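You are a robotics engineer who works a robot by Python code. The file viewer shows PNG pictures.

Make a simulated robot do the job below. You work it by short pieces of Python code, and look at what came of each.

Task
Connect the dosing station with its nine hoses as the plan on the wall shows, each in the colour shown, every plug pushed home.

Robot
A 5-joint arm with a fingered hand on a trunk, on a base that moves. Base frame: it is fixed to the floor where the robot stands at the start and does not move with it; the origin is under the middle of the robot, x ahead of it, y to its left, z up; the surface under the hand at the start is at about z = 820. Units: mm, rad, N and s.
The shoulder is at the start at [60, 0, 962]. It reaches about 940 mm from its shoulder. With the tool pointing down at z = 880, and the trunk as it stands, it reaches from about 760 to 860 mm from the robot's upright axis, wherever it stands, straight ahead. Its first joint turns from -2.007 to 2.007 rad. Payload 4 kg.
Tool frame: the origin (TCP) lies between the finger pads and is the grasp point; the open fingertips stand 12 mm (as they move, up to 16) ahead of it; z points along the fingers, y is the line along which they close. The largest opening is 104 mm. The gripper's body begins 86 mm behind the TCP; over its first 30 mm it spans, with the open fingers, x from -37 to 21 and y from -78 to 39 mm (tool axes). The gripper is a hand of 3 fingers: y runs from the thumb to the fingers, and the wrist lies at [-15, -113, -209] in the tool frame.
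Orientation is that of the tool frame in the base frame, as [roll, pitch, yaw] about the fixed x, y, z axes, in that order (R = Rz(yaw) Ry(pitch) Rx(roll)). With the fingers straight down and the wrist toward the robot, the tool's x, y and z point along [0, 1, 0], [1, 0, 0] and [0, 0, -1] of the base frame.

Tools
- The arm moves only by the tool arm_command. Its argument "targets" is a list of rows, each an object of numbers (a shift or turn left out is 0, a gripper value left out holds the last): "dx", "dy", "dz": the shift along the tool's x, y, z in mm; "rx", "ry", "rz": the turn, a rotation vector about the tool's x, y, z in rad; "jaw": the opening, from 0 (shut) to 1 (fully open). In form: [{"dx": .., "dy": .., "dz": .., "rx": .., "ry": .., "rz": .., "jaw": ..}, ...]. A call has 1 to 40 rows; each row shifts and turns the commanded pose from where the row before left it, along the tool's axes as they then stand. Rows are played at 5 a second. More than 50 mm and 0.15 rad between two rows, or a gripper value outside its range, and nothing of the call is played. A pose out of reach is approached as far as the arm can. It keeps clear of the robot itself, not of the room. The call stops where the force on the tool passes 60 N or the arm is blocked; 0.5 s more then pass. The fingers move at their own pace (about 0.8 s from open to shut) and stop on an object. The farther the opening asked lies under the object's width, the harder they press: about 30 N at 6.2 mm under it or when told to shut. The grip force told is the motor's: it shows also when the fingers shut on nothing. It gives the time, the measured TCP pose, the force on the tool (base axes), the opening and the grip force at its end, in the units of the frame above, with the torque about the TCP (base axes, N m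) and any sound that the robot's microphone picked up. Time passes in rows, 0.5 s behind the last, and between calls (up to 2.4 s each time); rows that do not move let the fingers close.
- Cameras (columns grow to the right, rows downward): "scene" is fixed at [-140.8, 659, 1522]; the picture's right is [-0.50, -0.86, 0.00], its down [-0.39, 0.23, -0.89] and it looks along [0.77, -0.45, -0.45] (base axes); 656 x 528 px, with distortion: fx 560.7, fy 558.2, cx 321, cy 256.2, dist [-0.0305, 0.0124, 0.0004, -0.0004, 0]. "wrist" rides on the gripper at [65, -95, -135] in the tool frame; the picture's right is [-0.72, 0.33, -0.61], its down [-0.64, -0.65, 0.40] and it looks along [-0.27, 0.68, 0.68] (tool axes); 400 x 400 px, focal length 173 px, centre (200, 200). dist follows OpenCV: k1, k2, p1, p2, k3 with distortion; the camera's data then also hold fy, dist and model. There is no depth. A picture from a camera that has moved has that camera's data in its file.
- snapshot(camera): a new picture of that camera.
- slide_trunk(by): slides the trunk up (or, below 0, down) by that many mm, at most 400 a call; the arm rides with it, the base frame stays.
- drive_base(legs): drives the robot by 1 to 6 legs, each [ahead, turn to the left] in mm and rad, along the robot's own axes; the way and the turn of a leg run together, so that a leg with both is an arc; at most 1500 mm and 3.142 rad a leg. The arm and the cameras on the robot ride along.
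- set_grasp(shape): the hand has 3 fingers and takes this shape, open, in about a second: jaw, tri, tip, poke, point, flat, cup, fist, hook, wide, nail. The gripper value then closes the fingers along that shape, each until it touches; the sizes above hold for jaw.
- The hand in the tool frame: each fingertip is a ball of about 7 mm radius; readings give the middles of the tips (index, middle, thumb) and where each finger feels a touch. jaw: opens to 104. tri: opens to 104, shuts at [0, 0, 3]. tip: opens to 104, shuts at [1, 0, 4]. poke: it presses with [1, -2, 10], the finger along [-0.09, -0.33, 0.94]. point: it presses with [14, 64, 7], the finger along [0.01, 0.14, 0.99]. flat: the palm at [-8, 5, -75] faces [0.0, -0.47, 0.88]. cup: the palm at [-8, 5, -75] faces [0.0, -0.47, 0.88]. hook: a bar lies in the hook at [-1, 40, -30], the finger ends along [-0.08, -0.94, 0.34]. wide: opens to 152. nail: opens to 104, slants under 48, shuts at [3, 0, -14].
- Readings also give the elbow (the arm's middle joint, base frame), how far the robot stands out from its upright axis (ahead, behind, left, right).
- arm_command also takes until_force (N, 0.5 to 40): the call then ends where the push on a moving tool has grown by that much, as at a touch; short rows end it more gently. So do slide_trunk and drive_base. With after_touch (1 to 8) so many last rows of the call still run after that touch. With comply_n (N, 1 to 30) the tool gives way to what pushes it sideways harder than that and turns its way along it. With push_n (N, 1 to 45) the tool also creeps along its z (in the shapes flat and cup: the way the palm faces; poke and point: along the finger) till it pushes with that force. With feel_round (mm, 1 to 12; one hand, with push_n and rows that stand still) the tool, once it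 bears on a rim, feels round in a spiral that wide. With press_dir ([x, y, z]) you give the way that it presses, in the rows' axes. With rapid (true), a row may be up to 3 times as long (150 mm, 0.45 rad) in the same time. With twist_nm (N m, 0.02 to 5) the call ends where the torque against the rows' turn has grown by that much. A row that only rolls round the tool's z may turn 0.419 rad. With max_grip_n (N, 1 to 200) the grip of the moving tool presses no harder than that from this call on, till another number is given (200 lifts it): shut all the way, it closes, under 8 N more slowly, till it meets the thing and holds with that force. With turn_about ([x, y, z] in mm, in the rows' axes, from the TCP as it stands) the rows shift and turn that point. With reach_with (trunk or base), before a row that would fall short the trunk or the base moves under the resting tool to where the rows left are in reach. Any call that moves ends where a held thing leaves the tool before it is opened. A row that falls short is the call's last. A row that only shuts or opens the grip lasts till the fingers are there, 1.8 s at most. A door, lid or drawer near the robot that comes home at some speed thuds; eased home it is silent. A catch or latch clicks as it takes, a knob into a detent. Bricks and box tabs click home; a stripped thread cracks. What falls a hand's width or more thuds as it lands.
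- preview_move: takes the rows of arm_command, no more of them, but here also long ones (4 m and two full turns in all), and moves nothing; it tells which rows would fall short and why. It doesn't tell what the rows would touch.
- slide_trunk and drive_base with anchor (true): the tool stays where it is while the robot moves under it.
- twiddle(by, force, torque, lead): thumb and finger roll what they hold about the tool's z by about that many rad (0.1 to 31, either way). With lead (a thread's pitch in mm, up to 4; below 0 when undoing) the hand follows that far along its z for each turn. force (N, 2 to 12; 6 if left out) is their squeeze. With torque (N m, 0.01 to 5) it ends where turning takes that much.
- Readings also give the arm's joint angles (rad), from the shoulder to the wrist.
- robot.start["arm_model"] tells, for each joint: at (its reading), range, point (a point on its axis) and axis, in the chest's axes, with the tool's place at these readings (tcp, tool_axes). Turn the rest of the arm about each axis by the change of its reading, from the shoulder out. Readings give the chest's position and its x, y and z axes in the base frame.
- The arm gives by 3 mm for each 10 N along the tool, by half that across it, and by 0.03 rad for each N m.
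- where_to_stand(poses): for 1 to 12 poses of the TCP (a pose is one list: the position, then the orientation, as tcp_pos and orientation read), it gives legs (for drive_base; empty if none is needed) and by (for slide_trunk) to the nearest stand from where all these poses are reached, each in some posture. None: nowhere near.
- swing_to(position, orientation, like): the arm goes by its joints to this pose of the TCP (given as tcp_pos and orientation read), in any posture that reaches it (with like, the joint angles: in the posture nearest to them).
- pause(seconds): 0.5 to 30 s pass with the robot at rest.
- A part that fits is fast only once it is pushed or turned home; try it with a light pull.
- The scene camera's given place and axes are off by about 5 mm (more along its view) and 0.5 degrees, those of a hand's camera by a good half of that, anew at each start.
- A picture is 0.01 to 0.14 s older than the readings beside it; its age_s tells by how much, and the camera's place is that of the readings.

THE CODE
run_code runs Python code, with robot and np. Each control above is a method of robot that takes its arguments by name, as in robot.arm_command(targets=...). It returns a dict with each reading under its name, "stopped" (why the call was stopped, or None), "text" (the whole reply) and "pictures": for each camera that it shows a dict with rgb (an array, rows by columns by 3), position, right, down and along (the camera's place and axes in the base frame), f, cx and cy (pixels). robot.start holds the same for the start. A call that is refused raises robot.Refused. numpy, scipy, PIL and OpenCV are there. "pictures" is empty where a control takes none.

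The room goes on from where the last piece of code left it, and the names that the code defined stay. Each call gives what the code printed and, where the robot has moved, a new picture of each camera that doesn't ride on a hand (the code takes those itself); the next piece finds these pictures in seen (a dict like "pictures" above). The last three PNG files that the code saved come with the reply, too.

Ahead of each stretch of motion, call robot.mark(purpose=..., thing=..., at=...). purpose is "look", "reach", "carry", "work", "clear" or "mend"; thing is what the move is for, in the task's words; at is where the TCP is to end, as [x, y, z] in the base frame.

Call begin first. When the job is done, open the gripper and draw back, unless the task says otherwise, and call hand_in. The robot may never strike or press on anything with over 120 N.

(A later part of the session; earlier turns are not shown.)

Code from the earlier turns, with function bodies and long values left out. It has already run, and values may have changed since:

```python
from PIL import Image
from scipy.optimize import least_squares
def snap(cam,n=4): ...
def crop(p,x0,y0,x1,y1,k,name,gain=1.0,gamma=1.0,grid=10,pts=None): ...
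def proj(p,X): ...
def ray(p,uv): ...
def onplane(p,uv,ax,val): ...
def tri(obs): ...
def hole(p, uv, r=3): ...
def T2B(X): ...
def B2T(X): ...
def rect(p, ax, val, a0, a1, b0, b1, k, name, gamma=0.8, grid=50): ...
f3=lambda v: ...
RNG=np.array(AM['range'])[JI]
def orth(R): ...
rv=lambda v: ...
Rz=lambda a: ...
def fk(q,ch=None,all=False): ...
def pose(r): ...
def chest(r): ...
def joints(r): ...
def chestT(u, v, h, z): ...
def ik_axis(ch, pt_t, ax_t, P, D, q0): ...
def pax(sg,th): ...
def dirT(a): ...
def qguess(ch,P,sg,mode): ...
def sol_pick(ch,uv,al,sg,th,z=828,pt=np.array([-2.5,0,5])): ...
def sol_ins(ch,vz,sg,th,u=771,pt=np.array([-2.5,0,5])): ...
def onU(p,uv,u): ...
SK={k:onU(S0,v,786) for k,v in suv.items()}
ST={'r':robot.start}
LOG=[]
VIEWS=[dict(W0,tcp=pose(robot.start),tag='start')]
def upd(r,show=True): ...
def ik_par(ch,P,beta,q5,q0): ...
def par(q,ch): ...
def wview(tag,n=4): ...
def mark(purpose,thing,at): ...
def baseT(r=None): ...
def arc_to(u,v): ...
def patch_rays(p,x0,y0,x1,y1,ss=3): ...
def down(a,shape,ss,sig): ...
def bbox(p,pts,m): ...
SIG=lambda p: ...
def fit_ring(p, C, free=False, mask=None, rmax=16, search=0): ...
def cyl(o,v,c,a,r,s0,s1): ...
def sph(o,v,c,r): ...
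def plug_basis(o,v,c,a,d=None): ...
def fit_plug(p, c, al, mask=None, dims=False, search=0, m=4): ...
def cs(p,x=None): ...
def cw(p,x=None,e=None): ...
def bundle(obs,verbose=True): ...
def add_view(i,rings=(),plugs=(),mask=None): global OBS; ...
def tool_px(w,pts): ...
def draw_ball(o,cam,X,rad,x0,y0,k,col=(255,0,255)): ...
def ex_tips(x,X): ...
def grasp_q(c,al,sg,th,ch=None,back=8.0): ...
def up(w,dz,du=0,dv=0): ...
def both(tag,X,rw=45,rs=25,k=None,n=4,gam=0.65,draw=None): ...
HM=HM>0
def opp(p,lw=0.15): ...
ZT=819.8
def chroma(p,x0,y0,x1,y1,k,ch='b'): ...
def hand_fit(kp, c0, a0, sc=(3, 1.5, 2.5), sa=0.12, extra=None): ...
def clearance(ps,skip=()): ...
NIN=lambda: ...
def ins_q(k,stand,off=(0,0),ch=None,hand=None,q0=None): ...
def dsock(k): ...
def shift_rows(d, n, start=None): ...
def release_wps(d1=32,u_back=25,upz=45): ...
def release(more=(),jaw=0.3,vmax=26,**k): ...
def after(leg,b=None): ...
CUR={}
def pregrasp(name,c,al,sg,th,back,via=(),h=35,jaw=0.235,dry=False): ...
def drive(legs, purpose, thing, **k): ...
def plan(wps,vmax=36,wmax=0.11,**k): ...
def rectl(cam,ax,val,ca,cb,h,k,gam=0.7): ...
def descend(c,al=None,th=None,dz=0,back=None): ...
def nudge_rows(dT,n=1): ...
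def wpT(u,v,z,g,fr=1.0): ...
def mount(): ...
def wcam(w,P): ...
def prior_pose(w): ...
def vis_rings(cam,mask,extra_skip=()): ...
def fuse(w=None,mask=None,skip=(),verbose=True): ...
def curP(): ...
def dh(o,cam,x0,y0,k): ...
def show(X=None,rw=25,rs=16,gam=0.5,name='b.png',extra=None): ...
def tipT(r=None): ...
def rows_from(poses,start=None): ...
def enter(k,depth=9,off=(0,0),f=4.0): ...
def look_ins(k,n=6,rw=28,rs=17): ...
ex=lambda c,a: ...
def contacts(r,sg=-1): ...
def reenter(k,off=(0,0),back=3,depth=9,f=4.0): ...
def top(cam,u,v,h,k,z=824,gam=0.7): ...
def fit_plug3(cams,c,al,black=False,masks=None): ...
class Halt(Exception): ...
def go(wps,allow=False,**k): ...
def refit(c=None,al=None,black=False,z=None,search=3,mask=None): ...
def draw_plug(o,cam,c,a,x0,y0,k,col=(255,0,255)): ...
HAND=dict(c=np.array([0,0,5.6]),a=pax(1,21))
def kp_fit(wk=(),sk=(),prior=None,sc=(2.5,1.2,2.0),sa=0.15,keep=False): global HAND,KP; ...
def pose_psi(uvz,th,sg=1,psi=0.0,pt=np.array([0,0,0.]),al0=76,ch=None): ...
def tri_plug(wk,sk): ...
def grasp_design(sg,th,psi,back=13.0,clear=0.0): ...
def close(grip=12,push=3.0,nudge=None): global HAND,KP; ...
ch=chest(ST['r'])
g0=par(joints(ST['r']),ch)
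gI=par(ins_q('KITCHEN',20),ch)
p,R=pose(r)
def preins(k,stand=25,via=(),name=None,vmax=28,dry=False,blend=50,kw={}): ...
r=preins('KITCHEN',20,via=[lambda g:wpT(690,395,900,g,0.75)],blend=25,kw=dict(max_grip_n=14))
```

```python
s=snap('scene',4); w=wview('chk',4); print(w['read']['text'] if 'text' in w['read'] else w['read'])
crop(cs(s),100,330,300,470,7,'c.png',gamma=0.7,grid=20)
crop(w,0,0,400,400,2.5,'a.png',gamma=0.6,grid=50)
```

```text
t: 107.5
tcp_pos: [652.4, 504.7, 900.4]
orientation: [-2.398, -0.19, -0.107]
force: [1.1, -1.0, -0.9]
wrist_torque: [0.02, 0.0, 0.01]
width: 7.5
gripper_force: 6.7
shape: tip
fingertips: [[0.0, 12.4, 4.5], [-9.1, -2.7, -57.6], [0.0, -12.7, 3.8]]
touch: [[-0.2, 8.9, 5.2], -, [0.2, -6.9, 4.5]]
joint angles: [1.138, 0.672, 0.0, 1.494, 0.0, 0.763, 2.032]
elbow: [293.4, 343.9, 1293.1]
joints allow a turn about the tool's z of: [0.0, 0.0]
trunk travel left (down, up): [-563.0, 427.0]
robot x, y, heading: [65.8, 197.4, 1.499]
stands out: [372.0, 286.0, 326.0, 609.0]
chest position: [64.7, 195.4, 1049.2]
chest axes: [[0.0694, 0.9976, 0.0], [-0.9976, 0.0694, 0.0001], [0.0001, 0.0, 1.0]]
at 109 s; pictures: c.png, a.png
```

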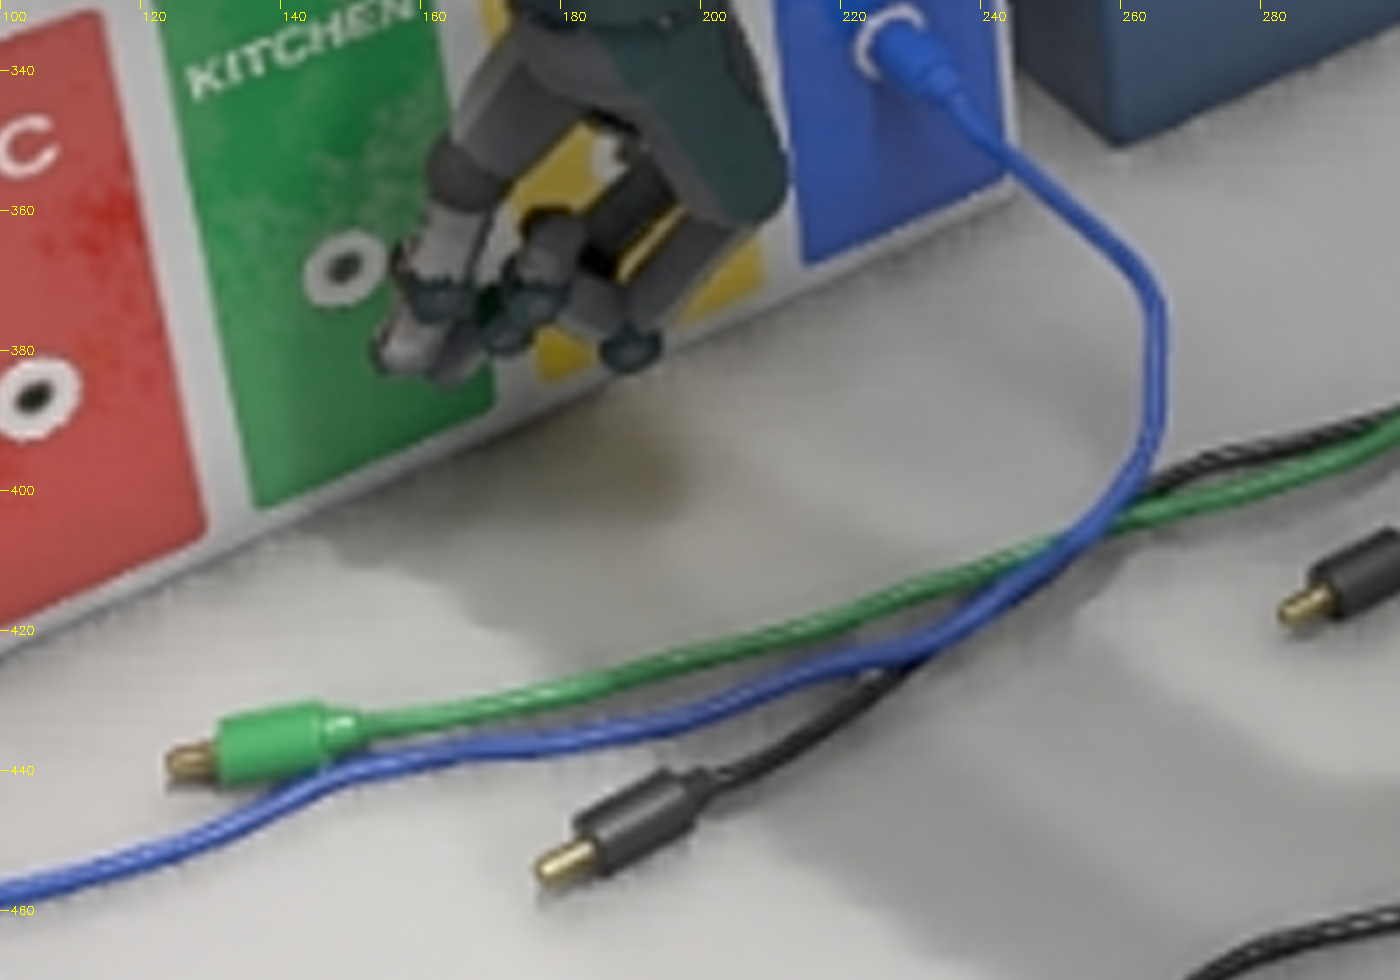

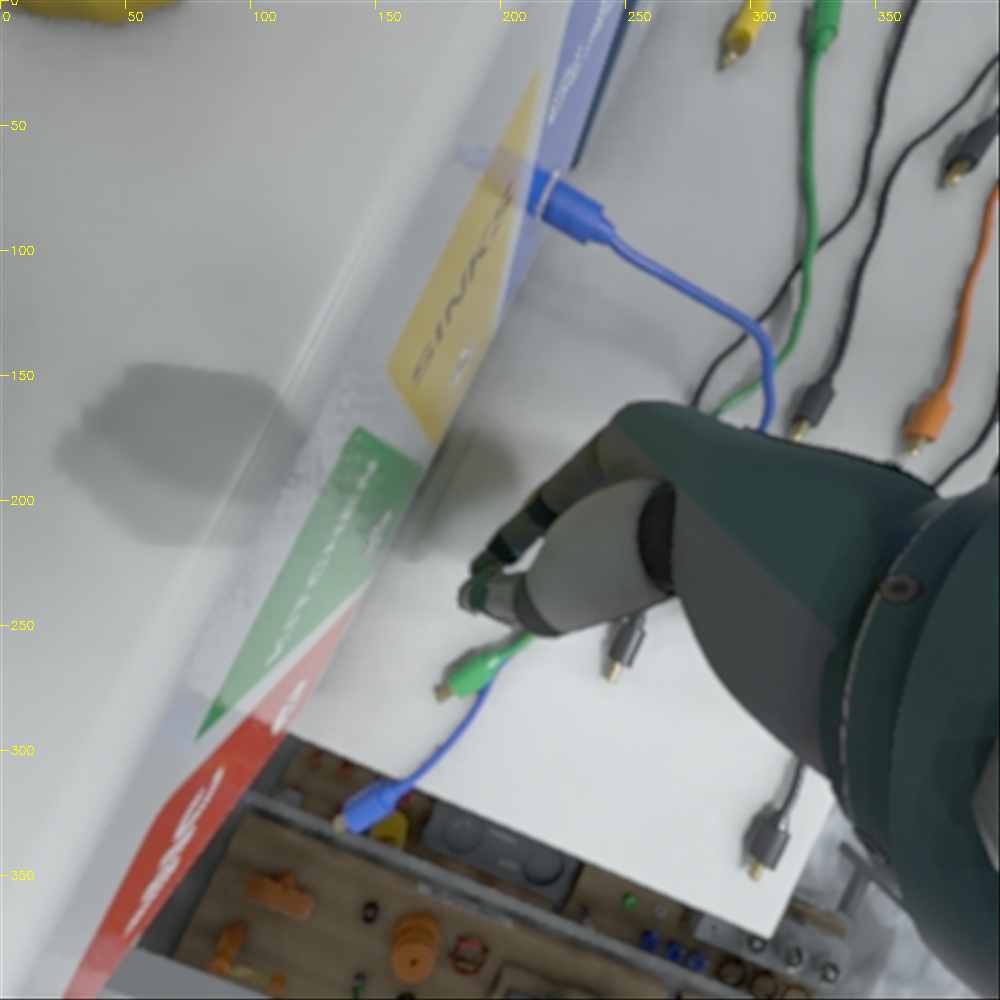

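```python
for l in LOG:
    print(l['t'],l.get('shape'),'w',l['width'],'gf',l['gripper_force'],l['fingertips'],l.get('touch'),'F',l['force'],l['stopped'] and l['stopped'][:30])
print([(i,w['tag'],w['read']['t'] if w['read'] else None) for i,w in enumerate(VIEWS)])
```

```text
2.5 jaw w 28.9 gf 0.2 [[5.7, 20.8, 4.3], [-11.4, 20.7, 4.9], [-0.1, -21.4, 3.5]] None F [-0.6, -0.2, -0.3] None
11.5 jaw w 28.9 gf 0.1 [[5.7, 20.8, 4.3], [-11.4, 20.7, 4.9], [-0.1, -21.4, 3.5]] None F [0.0, -0.3, 0.3] None
16.4 jaw w 28.9 gf 0.1 [[5.7, 20.8, 4.3], [-11.4, 20.7, 4.9], [-0.1, -21.4, 3.5]] None F [0.6, 0.7, -0.2] None
19.2 jaw w 21.2 gf 0.0 [[6.0, 19.3, 3.7], [-11.5, 19.1, 3.9], [0.4, -20.1, 3.4]] None F [-0.2, -0.4, -0.8] None
21.5 jaw w 21.7 gf 0.0 [[6.0, 19.3, 3.7], [-11.5, 19.1, 3.9], [-0.5, -19.2, 3.2]] [None, None, [3.2, -23.1, 12.2]] F [-0.3, -0.3, 1.1] stopped in row 7: the force on
23.8 jaw w 7.4 gf 24.5 [[13.6, 6.0, 3.2], [-10.0, 13.2, 4.0], [-1.6, -12.7, 3.5]] [[12.3, 3.3, 1.7], [-10.3, 9.2, 6.7], [0.3, -8.4, 3.6]] F [-0.6, 0.7, 4.4] None
26.1 jaw w 7.5 gf 24.9 [[4.1, 9.2, 3.0], [-10.3, 12.7, 3.8], [-3.9, -11.0, 1.7]] [[3.0, 6.8, 4.1], [-10.8, 9.1, 4.5], [-3.6, -7.3, 3.5]] F [0.1, 0.5, -0.5] None
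29.8 jaw w 7.5 gf 25.1 [[4.1, 9.2, 3.0], [-10.3, 12.7, 3.8], [-5.2, -10.9, 1.5]] [[3.5, 7.2, 4.8], [-10.8, 8.6, 5.8], [-3.9, -7.3, 2.9]] F [0.2, -0.4, 0.4] None
32.5 jaw w 7.5 gf 24.6 [[4.1, 9.2, 3.0], [-10.3, 12.7, 3.8], [-5.2, -10.9, 1.5]] [[2.7, 7.0, 3.9], [-11.5, 8.5, 6.1], [-4.7, -6.7, 3.3]] F [0.6, 0.9, -0.9] stopped in row 11: the force o
37.8 jaw w 7.5 gf 24.6 [[4.1, 9.2, 3.0], [-10.3, 12.7, 3.8], [-5.2, -10.9, 1.5]] [[3.0, 6.9, 4.6], [-10.1, 8.9, 6.5], [-4.1, -7.5, 2.9]] F [-3.3, 0.6, 1.4] stopped in row 8: the force on
41.6 jaw w 7.6 gf 24.8 [[4.1, 9.2, 3.0], [-10.7, 12.4, 4.1], [-3.5, -10.3, 1.1]] [[2.8, 6.8, 4.0], [-9.8, 8.2, 6.0], [-3.4, -6.7, 3.9]] F [-22.9, -1.1, 0.6] None
42.9 jaw w 7.6 gf 24.5 [[4.1, 9.2, 3.0], [-11.2, 12.8, 3.2], [-3.5, -10.3, 1.1]] [[3.3, 7.4, 3.9], [-10.4, 8.8, 5.8], [-3.6, -7.1, 3.4]] F [-8.0, 2.0, -0.5] None
43.8 jaw w 7.4 gf 24.9 [[4.1, 9.2, 3.0], [-11.2, 12.8, 3.2], [-5.0, -11.0, 1.2]] [[3.3, 7.0, 3.9], [-9.8, 8.5, 5.9], [-4.4, -7.3, 3.6]] F [1.5, 0.6, 1.0] None
44.5 jaw w 7.3 gf 24.6 [[4.1, 9.2, 3.0], [-11.2, 12.8, 3.2], [-5.0, -11.0, 1.2]] [[2.6, 7.5, 4.7], [-11.5, 8.9, 6.0], [-5.2, -6.5, 3.2]] F [4.0, 1.8, -0.2] None
48.7 jaw w 32.8 gf 0.0 [[6.2, 23.5, 4.0], [-11.1, 23.0, 4.2], [0.5, -24.7, 2.8]] None F [0.1, -0.3, 0.2] None
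50.4 jaw w 32.8 gf 0.1 [[6.2, 23.5, 4.0], [-11.1, 23.0, 4.2], [0.5, -24.7, 2.8]] None F [-0.3, 0.2, 0.2] None
53.4 jaw w 24.1 gf 0.1 [[5.7, 18.3, 4.1], [-10.9, 19.1, 3.9], [-0.2, -20.4, 2.6]] None F [-0.3, -0.4, -0.1] None
55.6 jaw w 24.1 gf 0.0 [[5.7, 18.3, 4.1], [-10.9, 19.1, 3.9], [-0.2, -20.4, 2.6]] [[9.7, 19.7, 12.0], None, None] F [-0.1, 0.7, 2.5] None
57.3 jaw w 9.2 gf 17.6 [[7.6, 10.7, 3.6], [-11.3, 9.7, 4.0], [-1.1, -12.9, 2.2]] [[5.5, 6.3, 3.3], [-9.8, 5.4, 6.7], [-0.8, -7.2, 4.5]] F [0.3, 0.1, 1.5] None
59.0 jaw w 7.0 gf 17.3 [[7.6, 10.7, 3.6], [-10.5, 10.2, 4.5], [-1.5, -13.0, 3.5]] [[5.5, 7.0, 5.2], [-10.3, 6.0, 6.4], [-1.9, -8.4, 4.2]] F [-0.4, 1.6, 0.2] None
63.1 jaw w 6.3 gf 17.6 [[8.5, 8.7, 3.6], [-10.5, 10.2, 4.5], [-1.3, -12.7, 3.4]] [[5.8, 6.3, 5.2], [-10.3, 6.4, 5.4], [-0.4, -8.7, 4.0]] F [-0.6, -0.2, -0.9] None
65.8 jaw w 4.5 gf 21.0 [[7.4, 9.3, 3.8], [-11.6, 8.4, 4.2], [-0.9, -13.5, 2.5]] [[6.1, 6.0, 6.0], [-10.8, 4.7, 5.4], [-0.9, -7.7, 4.3]] F [-3.3, -0.3, -1.0] stopped in row 11: the force o
67.2 jaw w 3.7 gf 17.6 [[5.2, 8.1, 4.4], [-10.5, 9.3, 5.4], [-2.2, -13.7, 3.1]] [[4.5, 5.6, 5.1], [-8.5, 5.8, 6.2], [-2.0, -8.9, 5.4]] F [-0.4, 0.1, 0.5] None
68.5 jaw w 2.2 gf 21.2 [[1.9, 8.6, 3.5], [-11.3, 7.4, 3.8], [2.1, -13.4, 3.0]] [[0.9, 6.1, 5.4], [-8.3, 4.5, 8.1], [-1.2, -9.6, 4.4]] F [-0.7, -0.5, -0.8] stopped in row 4: the force on
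69.6 jaw w 0.3 gf 19.0 [[6.4, 2.7, 3.2], [-9.4, 2.5, 1.9], [-1.2, -4.6, 0.6]] None F [0.6, 0.5, -0.3] stopped in row 3: the held thi
75.0 jaw w 30.1 gf 0.1 [[5.1, 23.2, 3.5], [-11.4, 21.6, 3.5], [-0.3, -22.9, 3.1]] None F [-0.7, 0.6, 0.4] None
76.9 jaw w 30.1 gf 0.1 [[5.1, 23.2, 3.5], [-11.4, 21.6, 3.5], [-0.3, -22.9, 3.1]] None F [0.0, -0.3, -0.9] None
77.8 tip w 103.1 gf 0.1 [[0.6, 57.9, 2.8], [-8.5, -4.6, -44.0], [-0.3, -57.4, 1.7]] None F [-0.3, -0.1, -0.5] None
79.3 tip w 23.6 gf 0.1 [[-0.2, 19.2, 5.3], [-9.4, -4.0, -46.8], [-1.0, -22.2, 2.5]] None F [0.6, 1.1, 0.2] None
82.1 tip w 20.5 gf 0.1 [[0.5, 16.7, 3.7], [-9.4, -4.0, -46.8], [0.0, -16.8, 2.6]] None F [0.5, 0.0, 1.1] stopped in row 11: the force o
84.4 tip w 5.9 gf 30.1 [[0.9, 10.5, 3.6], [-8.0, -3.1, -54.1], [0.0, -13.5, 3.1]] [[1.4, 6.6, 4.7], None, [-0.2, -8.9, 3.5]] F [0.8, -0.9, -0.2] None
85.6 tip w 0.0 gf 30.2 [[1.2, 5.0, 3.7], [-9.7, -3.9, -48.2], [-1.3, -6.2, 3.5]] None F [-0.8, -0.4, 0.0] stopped in row 4: the held thi
90.1 tip w 0.0 gf 30.4 [[5.2, -14.6, -4.2], [-9.0, 0.1, -56.3], [-5.6, 8.6, -4.2]] None F [-0.5, -0.2, -0.1] None
91.6 tip w 0.0 gf 29.8 [[5.2, -14.6, -4.2], [-9.0, 0.1, -56.3], [-5.6, 8.6, -4.2]] None F [0.3, 0.1, 0.7] None
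92.5 nail w 94.7 gf 0.0 [[0.3, 51.3, 4.8], [-9.2, -3.1, -49.8], [-2.6, -51.3, 4.4]] None F [-0.1, 0.3, -0.4] None
94.8 nail w 31.6 gf 15.7 [[2.1, 22.4, -14.3], [-9.4, -4.1, -47.0], [2.2, -24.5, -14.7]] None F [-0.2, 0.4, 0.3] None
95.7 tip w 90.2 gf 0.0 [[0.4, 58.5, 1.7], [-9.5, -3.1, -47.6], [1.9, -55.6, 2.1]] None F [-0.1, 0.8, 0.0] None
97.2 tip w 23.1 gf 0.0 [[0.8, 18.4, 3.5], [-9.3, -4.7, -46.8], [0.4, -22.7, 2.9]] None F [0.1, 0.1, 0.3] None
99.2 tip w 19.8 gf 0.1 [[0.2, 17.0, 4.4], [-9.3, -4.7, -46.8], [0.9, -18.8, 2.9]] [None, None, [-6.2, -20.8, 12.7]] F [-0.2, -0.5, 0.9] stopped in row 6: the force on
100.7 tip w 7.0 gf 10.0 [[0.5, 13.8, 5.0], [-8.9, -1.8, -53.5], [1.2, -12.2, 2.9]] [[-0.4, 10.1, 5.5], None, [-0.1, -6.9, 4.0]] F [0.3, -1.1, 4.0] None
102.6 tip w 6.4 gf 4.0 [[1.4, 14.3, 4.8], [-8.9, -2.9, -56.8], [0.0, -12.7, 3.8]] [[0.9, 8.3, 5.1], None, [0.2, -6.5, 4.7]] F [0.1, -0.1, -0.6] None
107.5 tip w 7.5 gf 6.7 [[0.0, 12.4, 4.5], [-9.1, -2.7, -57.6], [0.0, -12.7, 3.8]] [[-0.2, 8.9, 5.2], None, [0.2, -6.9, 4.5]] F [1.1, -1.0, -0.9] None
Traceback (most recent call last):
  File "code71", line 3, in <module>
    print([(i,w['tag'],w['read']['t'] if w['read'] else None) for i,w in enumerate(VIEWS)])
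                                         ~^^^^^^^^
KeyError: 'read'
at 109 s; pictures: none, as the robot has not moved
```

```python
ST['W']=w; ST['S']=s; w['P']=prior_pose(w)
wc=wcam(w,w['P']); sc=cs(s)
Image.fromarray(np.hstack([top(wc,700,440,80,5,z=827),top(sc,700,440,80,5,z=827)])).save('a.png')
Image.fromarray(rect(sc,2,824,-560,620,410,790,1.35,None,gamma=0.75,grid=50)).save('c.png')
```

```text
at 109 s; pictures: a.png, c.png
```

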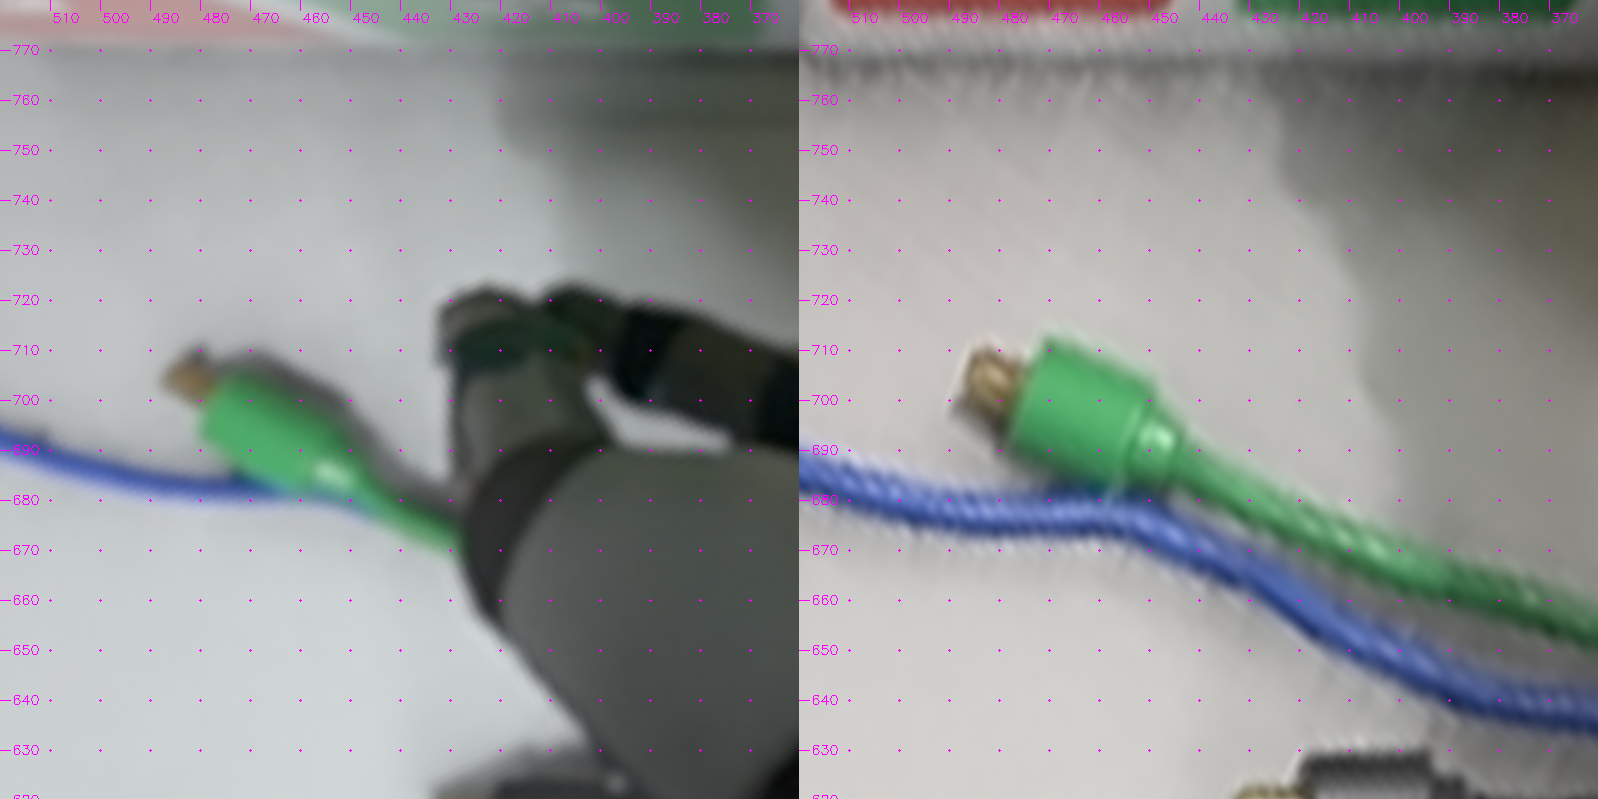

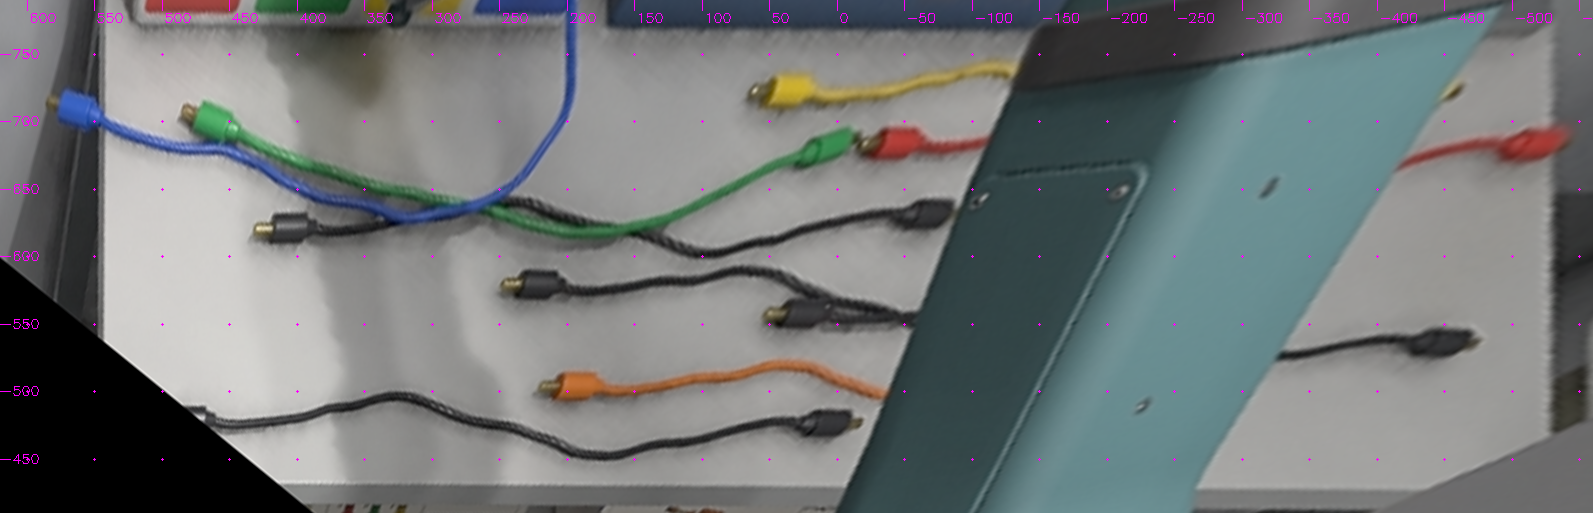

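```python
ch=chest(ST['r']); g0=par(joints(ST['r']),ch); print(g0)
g=np.r_[T2B([672,445,915]),np.pi,1.45]
qs,ps=plan([g],vmax=22); print(clearance(ps),qs[-1])
mark('mend','green hose, left plug',g[:3]); r=go([g],vmax=22,jaw=0.3,kw=dict(max_grip_n=200))
r=upd(robot.set_grasp(shape='tri'))
legs=[[50,np.radians(13)],[175,0]]
r=drive(legs,'mend','green hose, left plug',anchor=True)
```

```text
[652.02 503.68 899.71   2.93   2.03]
{} [1.06 0.73 1.3  1.1  1.45]
9 rows max 11.1 0.11 every row is in reach
t 111.5 stop None tcpT [671.99 445.03 917.7 ] F_T [0.21 0.07 0.3 ] Tq [-0.01 -0.04 -0.02] w 31.9 gf 0.1 tips [[0.4, 23.5, 4.3], [-8.2, -4.8, -46.9], [0.6, -23.6, 2.9]] q [1.07 0.73 1.3  1.1  1.45] base [ 95.22 185.01] 77.1 cz 1049.2 {"joints allow a turn about the tool's z of": [0.349, 0.0]}
  err [-0.01  0.03  2.7 ] [ 1.  -0.8  3.7]
t 112.4 stop None tcpT [672.08 444.92 917.6 ] F_T [ 0.27  0.46 -0.8 ] Tq [-0.   -0.02  0.02] w 99.5 gf 0.1 tips [[9.0, 56.0, 3.0], [-9.0, 53.5, 3.4], [-0.1, -57.7, 1.9]] q [1.07 0.73 1.3  1.1  1.45] base [ 95.22 185.01] 77.1 cz 1049.2 {}
t 118.5 stop None tcpT [671.77 444.87 918.1 ] F_T [ 0.03  0.2  -0.4 ] Tq [-0.03 -0.02  0.03] w 103.6 gf 0.1 tips [[8.5, 59.1, 3.1], [-9.1, 59.0, 3.9], [-0.2, -59.1, 1.9]] q [1.68 0.7  1.37 1.08 1.05] base [101.07 407.13] 90.1 cz 1050.6 {}
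planned [  98.62  407.79   90.22 1049.2 ] got [  99.11  410.77   90.19 1050.6 ]
at 118 s; pictures: scene
```

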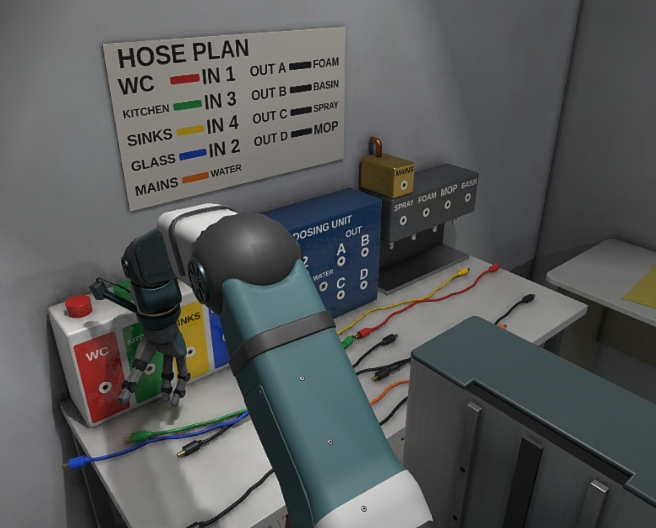

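```python
def gq(c,sg,th,psi,ct,ch=None):
    ch=ch or chest(ST['r']); P=T2B(c); a=pax(sg,th)
    def f(q):
        p,R=fk(q,ch); return np.r_[p+R@ct-P,200*(R@a)[2],200*(R[2,1]-np.sin(np.radians(psi)))]
    q0=qguess(ch,P,sg,'pick'); q0[4]=np.radians(th)*1.6*sg
    s_=least_squares(f,np.clip(q0,RNG[:,0]+1e-3,RNG[:,1]-1e-3),bounds=(RNG[:,0],RNG[:,1]),xtol=1e-10,ftol=1e-10)
    p,R=fk(s_.x,ch); d=B2T(R@a); return s_.x,np.linalg.norm(s_.fun),np.degrees(np.arctan2(d[1],d[0]))
ch=chest(ST['r'])
for th in (8,10,12):
    q,e,al=gq([692,465,828],1,th,0,np.array([4,0,4.]),ch); print(th,q,e,al)
q,e,al=gq([692,465,828],1,10,0,np.array([4,0,4.]),ch); g=par(q,ch)
CUR=dict(name='green hose, left plug',c=np.array([692,465,828.]),al=66,sg=1,th=10)
mark('reach',CUR['name'],g[:3]); r=go([up(g,38)],jaw=0.27,vmax=22)
both('pre green L',T2B(CUR['c']),rw=50,rs=28); fuse(mask=HM)
```

```text
8 [ 1.63  0.64  1.87 -0.03  0.23] 3.801225198912634e-13 76.33062997716894
10 [ 1.63  0.64  1.88 -0.04  0.29] 5.798608284819379e-13 73.64826714794093
12 [ 1.64  0.64  1.89 -0.06  0.34] 2.5657360901383575e-13 71.0423793126006
12 rows max 5.7 0.114 every row is in reach
t 121.1 stop None tcpT [692.66 458.93 867.7 ] F_T [-0.2   0.64  0.6 ] Tq [-0.01  0.04  0.03] w 29.3 gf 0.0 tips [[8.2, 20.3, 3.9], [-8.8, 21.0, 4.0], [-0.3, -22.4, 1.9]] q [1.63 0.56 1.88 0.04 0.29] base [101.14 406.92] 90.1 cz 1050.6 {"joints allow a turn about the tool's z of": [0.0, 0.0]}
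  err [ 1.97 -1.62 -1.54] [ 2.1  2.  -0.5]
fuse ['WC'] shift [ 0.08 -0.31  0.22] res [ 0.1 -0. ] vs reading [-0.87  0.46  0.85]
at 121 s; pictures: scene, b.png, a.png
```

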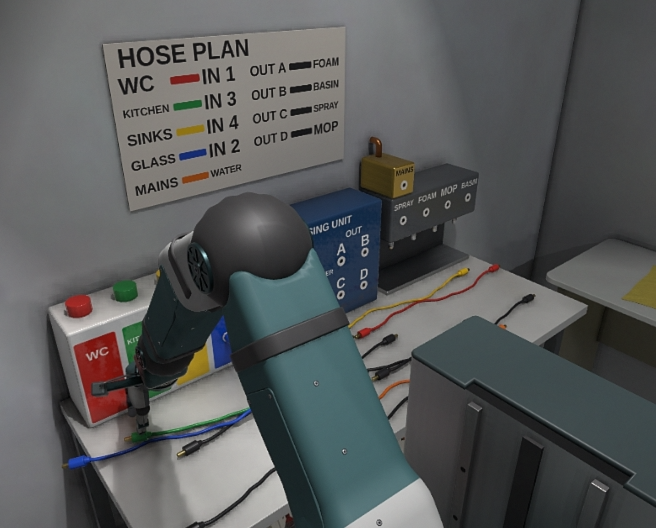

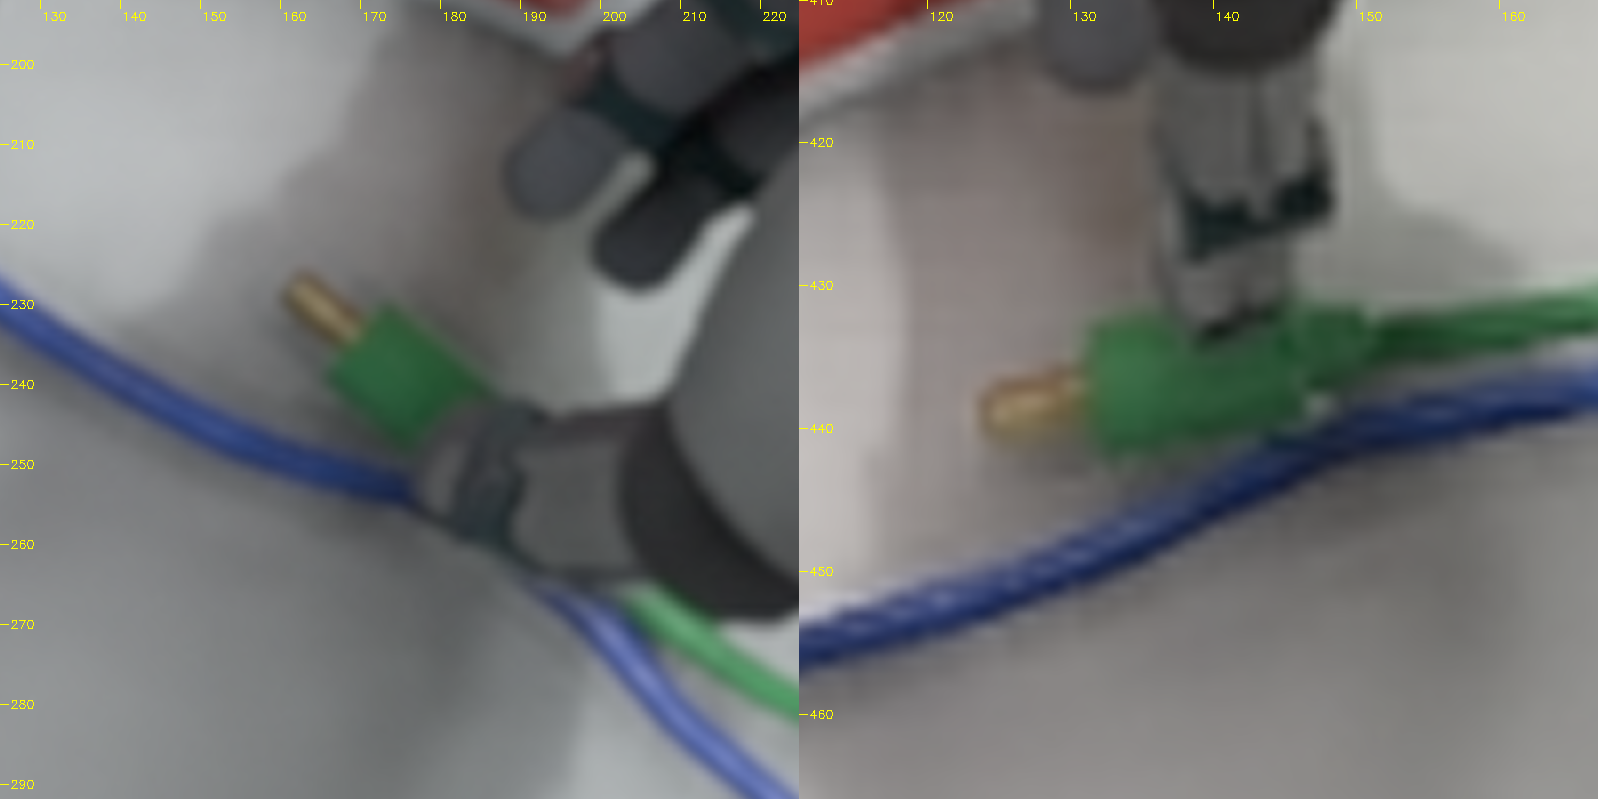

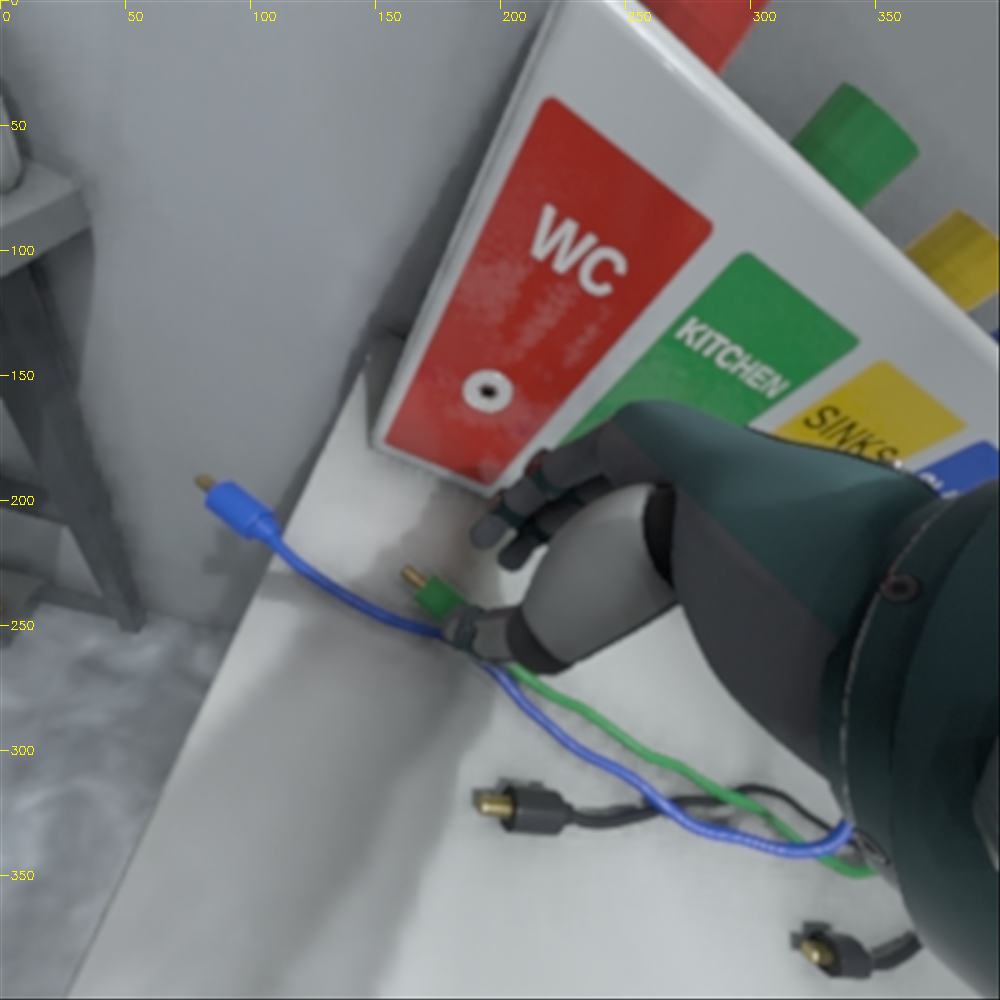

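```python
tri_plug.prior=(4,0.2)
c,al,pit=tri_plug([(24.3,(161.3,227.5),0.4),(12,(170,234.7),0.5)],[(24.3,(123.8,439.2),0.3),(12,(131.8,437.3),0.5),(-12,(145.7,435.0),0.6)])
wc=wcam(ST['W'],curP()); sc=cs(ST['S'])
ims=[]
for cam,r_ in ((wc,32),(sc,20)):
    cc=proj(cam,T2B(c))[0].round(); kk=400/r_; o=crop(cam,cc[0]-r_,cc[1]-r_,cc[0]+r_,cc[1]+r_,kk,None,gamma=0.55)
    d=T2B([np.cos(np.radians(pit))*np.cos(np.radians(al)),np.cos(np.radians(pit))*np.sin(np.radians(al)),np.sin(np.radians(pit))])
    draw_plug(o,cam,T2B(c),d,cc[0]-r_,cc[1]-r_,kk); ims.append(o[:799,:799])
Image.fromarray(np.hstack(ims)).save('b.png')
Image.fromarray(np.hstack([top(wc,690,465,50,8,z=822.5),top(sc,690,465,50,8,z=822.5)])).save('a.png')
```

```text
plug [693.47 464.36 830.03] [63.87 -2.28] [-0.2  0.3 -1.9 -1.   1.  -0.9 -0.2  0.4  1.1 -0.5  0.4 -0.2]
at 121 s; pictures: b.png, a.png
```

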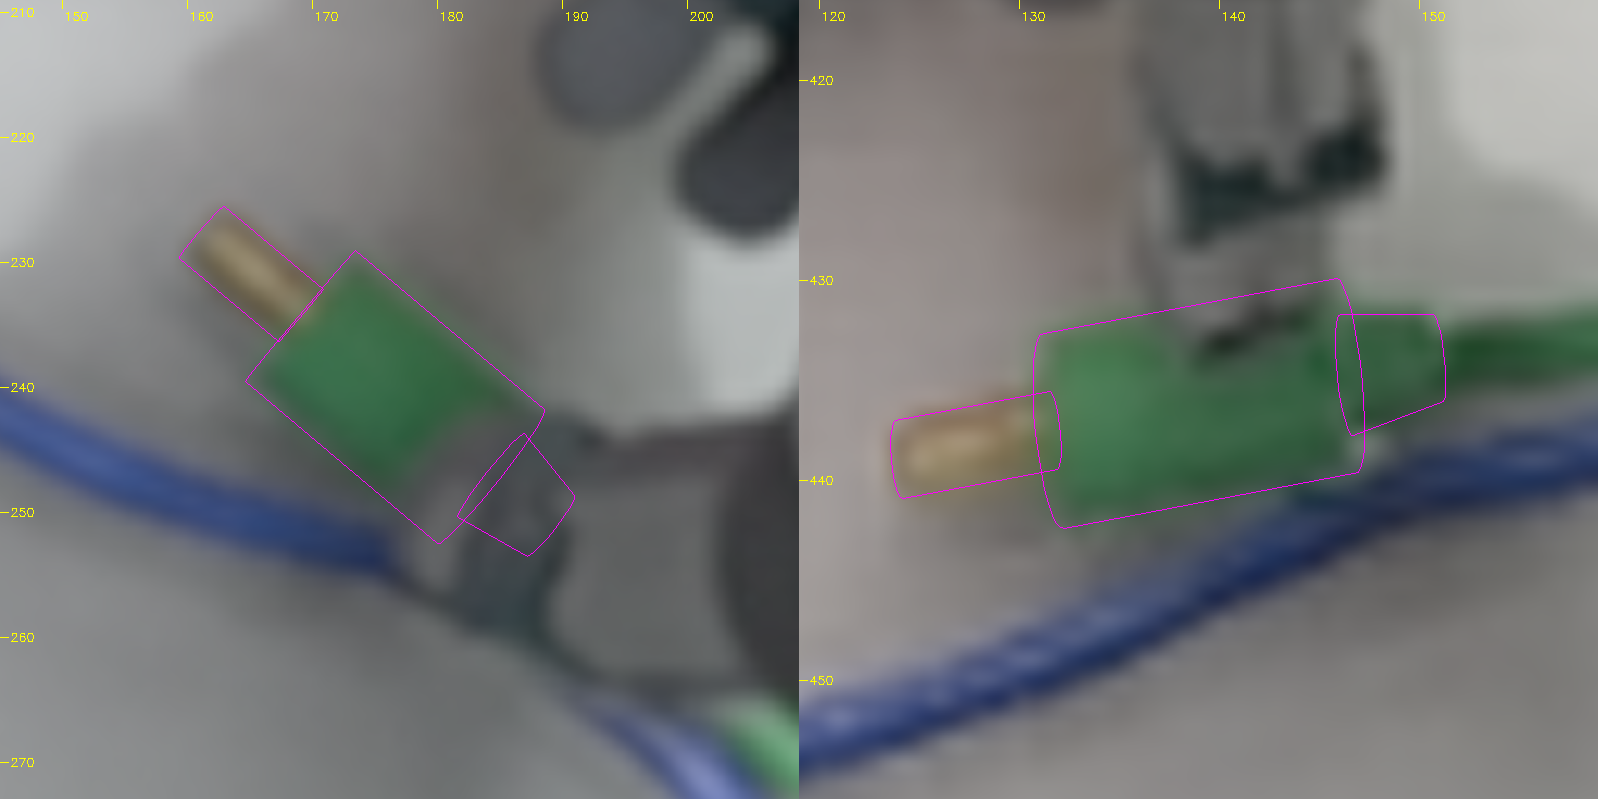

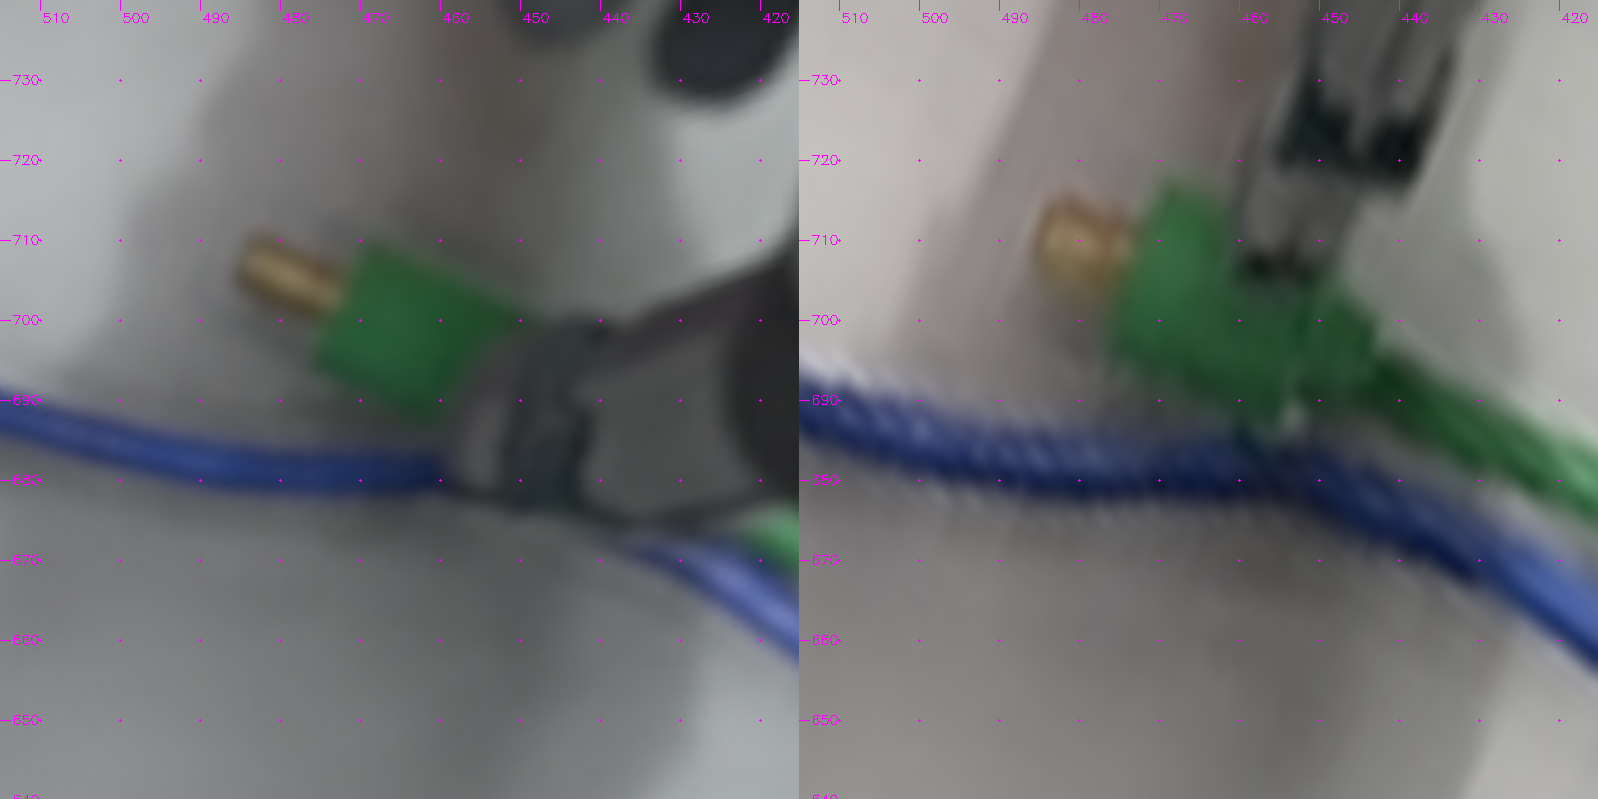

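```python
TIPT=np.array([[8.3,13,4.0],[-8.7,13,4.0],[0,-13,2.5]])
def tri_ct(sg,th,fr=7.3,yo=0.0):
    a=pax(sg,th); t=np.radians(th); d=np.array([-sg*np.sin(t),0,np.cos(t)])
    ends=np.array([[8.3-sg*3.7,20,12],[-8.7-sg*3.7,20,12],[-sg*3.5,-23,12.3]])
    front=(TIPT@a).max()+fr; low=(ends@d).max()
    return (front-12)*a+(low-8)*d+np.array([0,-0.7+yo,0])
HS=np.array([[8.3,13,4,7],[-8.7,13,4,7],[9,24,-14,9],[-11,24,-14,9],[10,36,-38,10],[-13,36,-38,10],[12,30,-72,12],[-15,30,-72,13],[0,-13,3,8],[0,-26,-17,10],[4,-33,-40,12],[4,-25,-65,19],[-8,-20,-100,29],[-15,-55,-132,37],[-15,-80,-165,45],[-15,-113,-209,42],[67.4,-101,-141,15],[40,-92,-146,8]],float)
def descend(c,sg=None,th=None,psi=0,yo=0,fr=7.3,dz=-1.5,via=16,jaw=None):
    CUR.update(c=np.array([c[0],c[1],ZT+8]),sg=sg or CUR['sg'],th=th or CUR['th']); ct=tri_ct(CUR['sg'],CUR['th'],fr,yo)
    ch=chest(ST['r']); q,e,al=gq(CUR['c']+[0,0,dz],CUR['sg'],CUR['th'],psi,ct,ch); print('yaw',round(al,1),'ct',ct); assert e<0.05
    g=par(q,ch); CUR.update(ct=tri_ct(CUR['sg'],CUR['th'],fr),g=g,alh=al); mark('reach',CUR['name'],g[:3])
    r=go([up(g,via),g],vmax=7,wmax=0.05,blend=5,ease=2,jaw=jaw,kw=dict(until_force=2.5))
    p,R=pose(r); print('tips T',B2T(p+np.array(r['fingertips'])@R.T).ravel()); return r
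r=descend([693.5,464.4],yo=1.0)
both('down green L',T2B(CUR['c']),rw=35,rs=20)
```

```text
yaw 73.7 ct [3.07 0.3  6.6 ]
8 rows max 6.0 0.001 every row is in reach
t 123.2 stop None tcpT [692.99 460.4  832.3 ] F_T [0.41 0.04 0.9 ] Tq [ 0.01 -0.05  0.02] w 29.4 gf 0.0 tips [[8.2, 20.3, 3.9], [-9.2, 20.6, 2.5], [-0.3, -22.4, 1.9]] q [ 1.63  0.64  1.87 -0.03  0.29] base [101.14 406.92] 90.1 cz 1050.7 {'touch': [None, [-13.1, 19.6, 10.9], None], "joints allow a turn about the tool's z of": [0.0, 0.0]}
  err [ 0.95 -0.08  0.03] [ 4.5 -0.7 -2.9]
tips T [714.94 463.05 829.91 710.31 446.31 828.19 671.52 466.79 830.39]
at 123 s; pictures: scene, b.png, a.png
```

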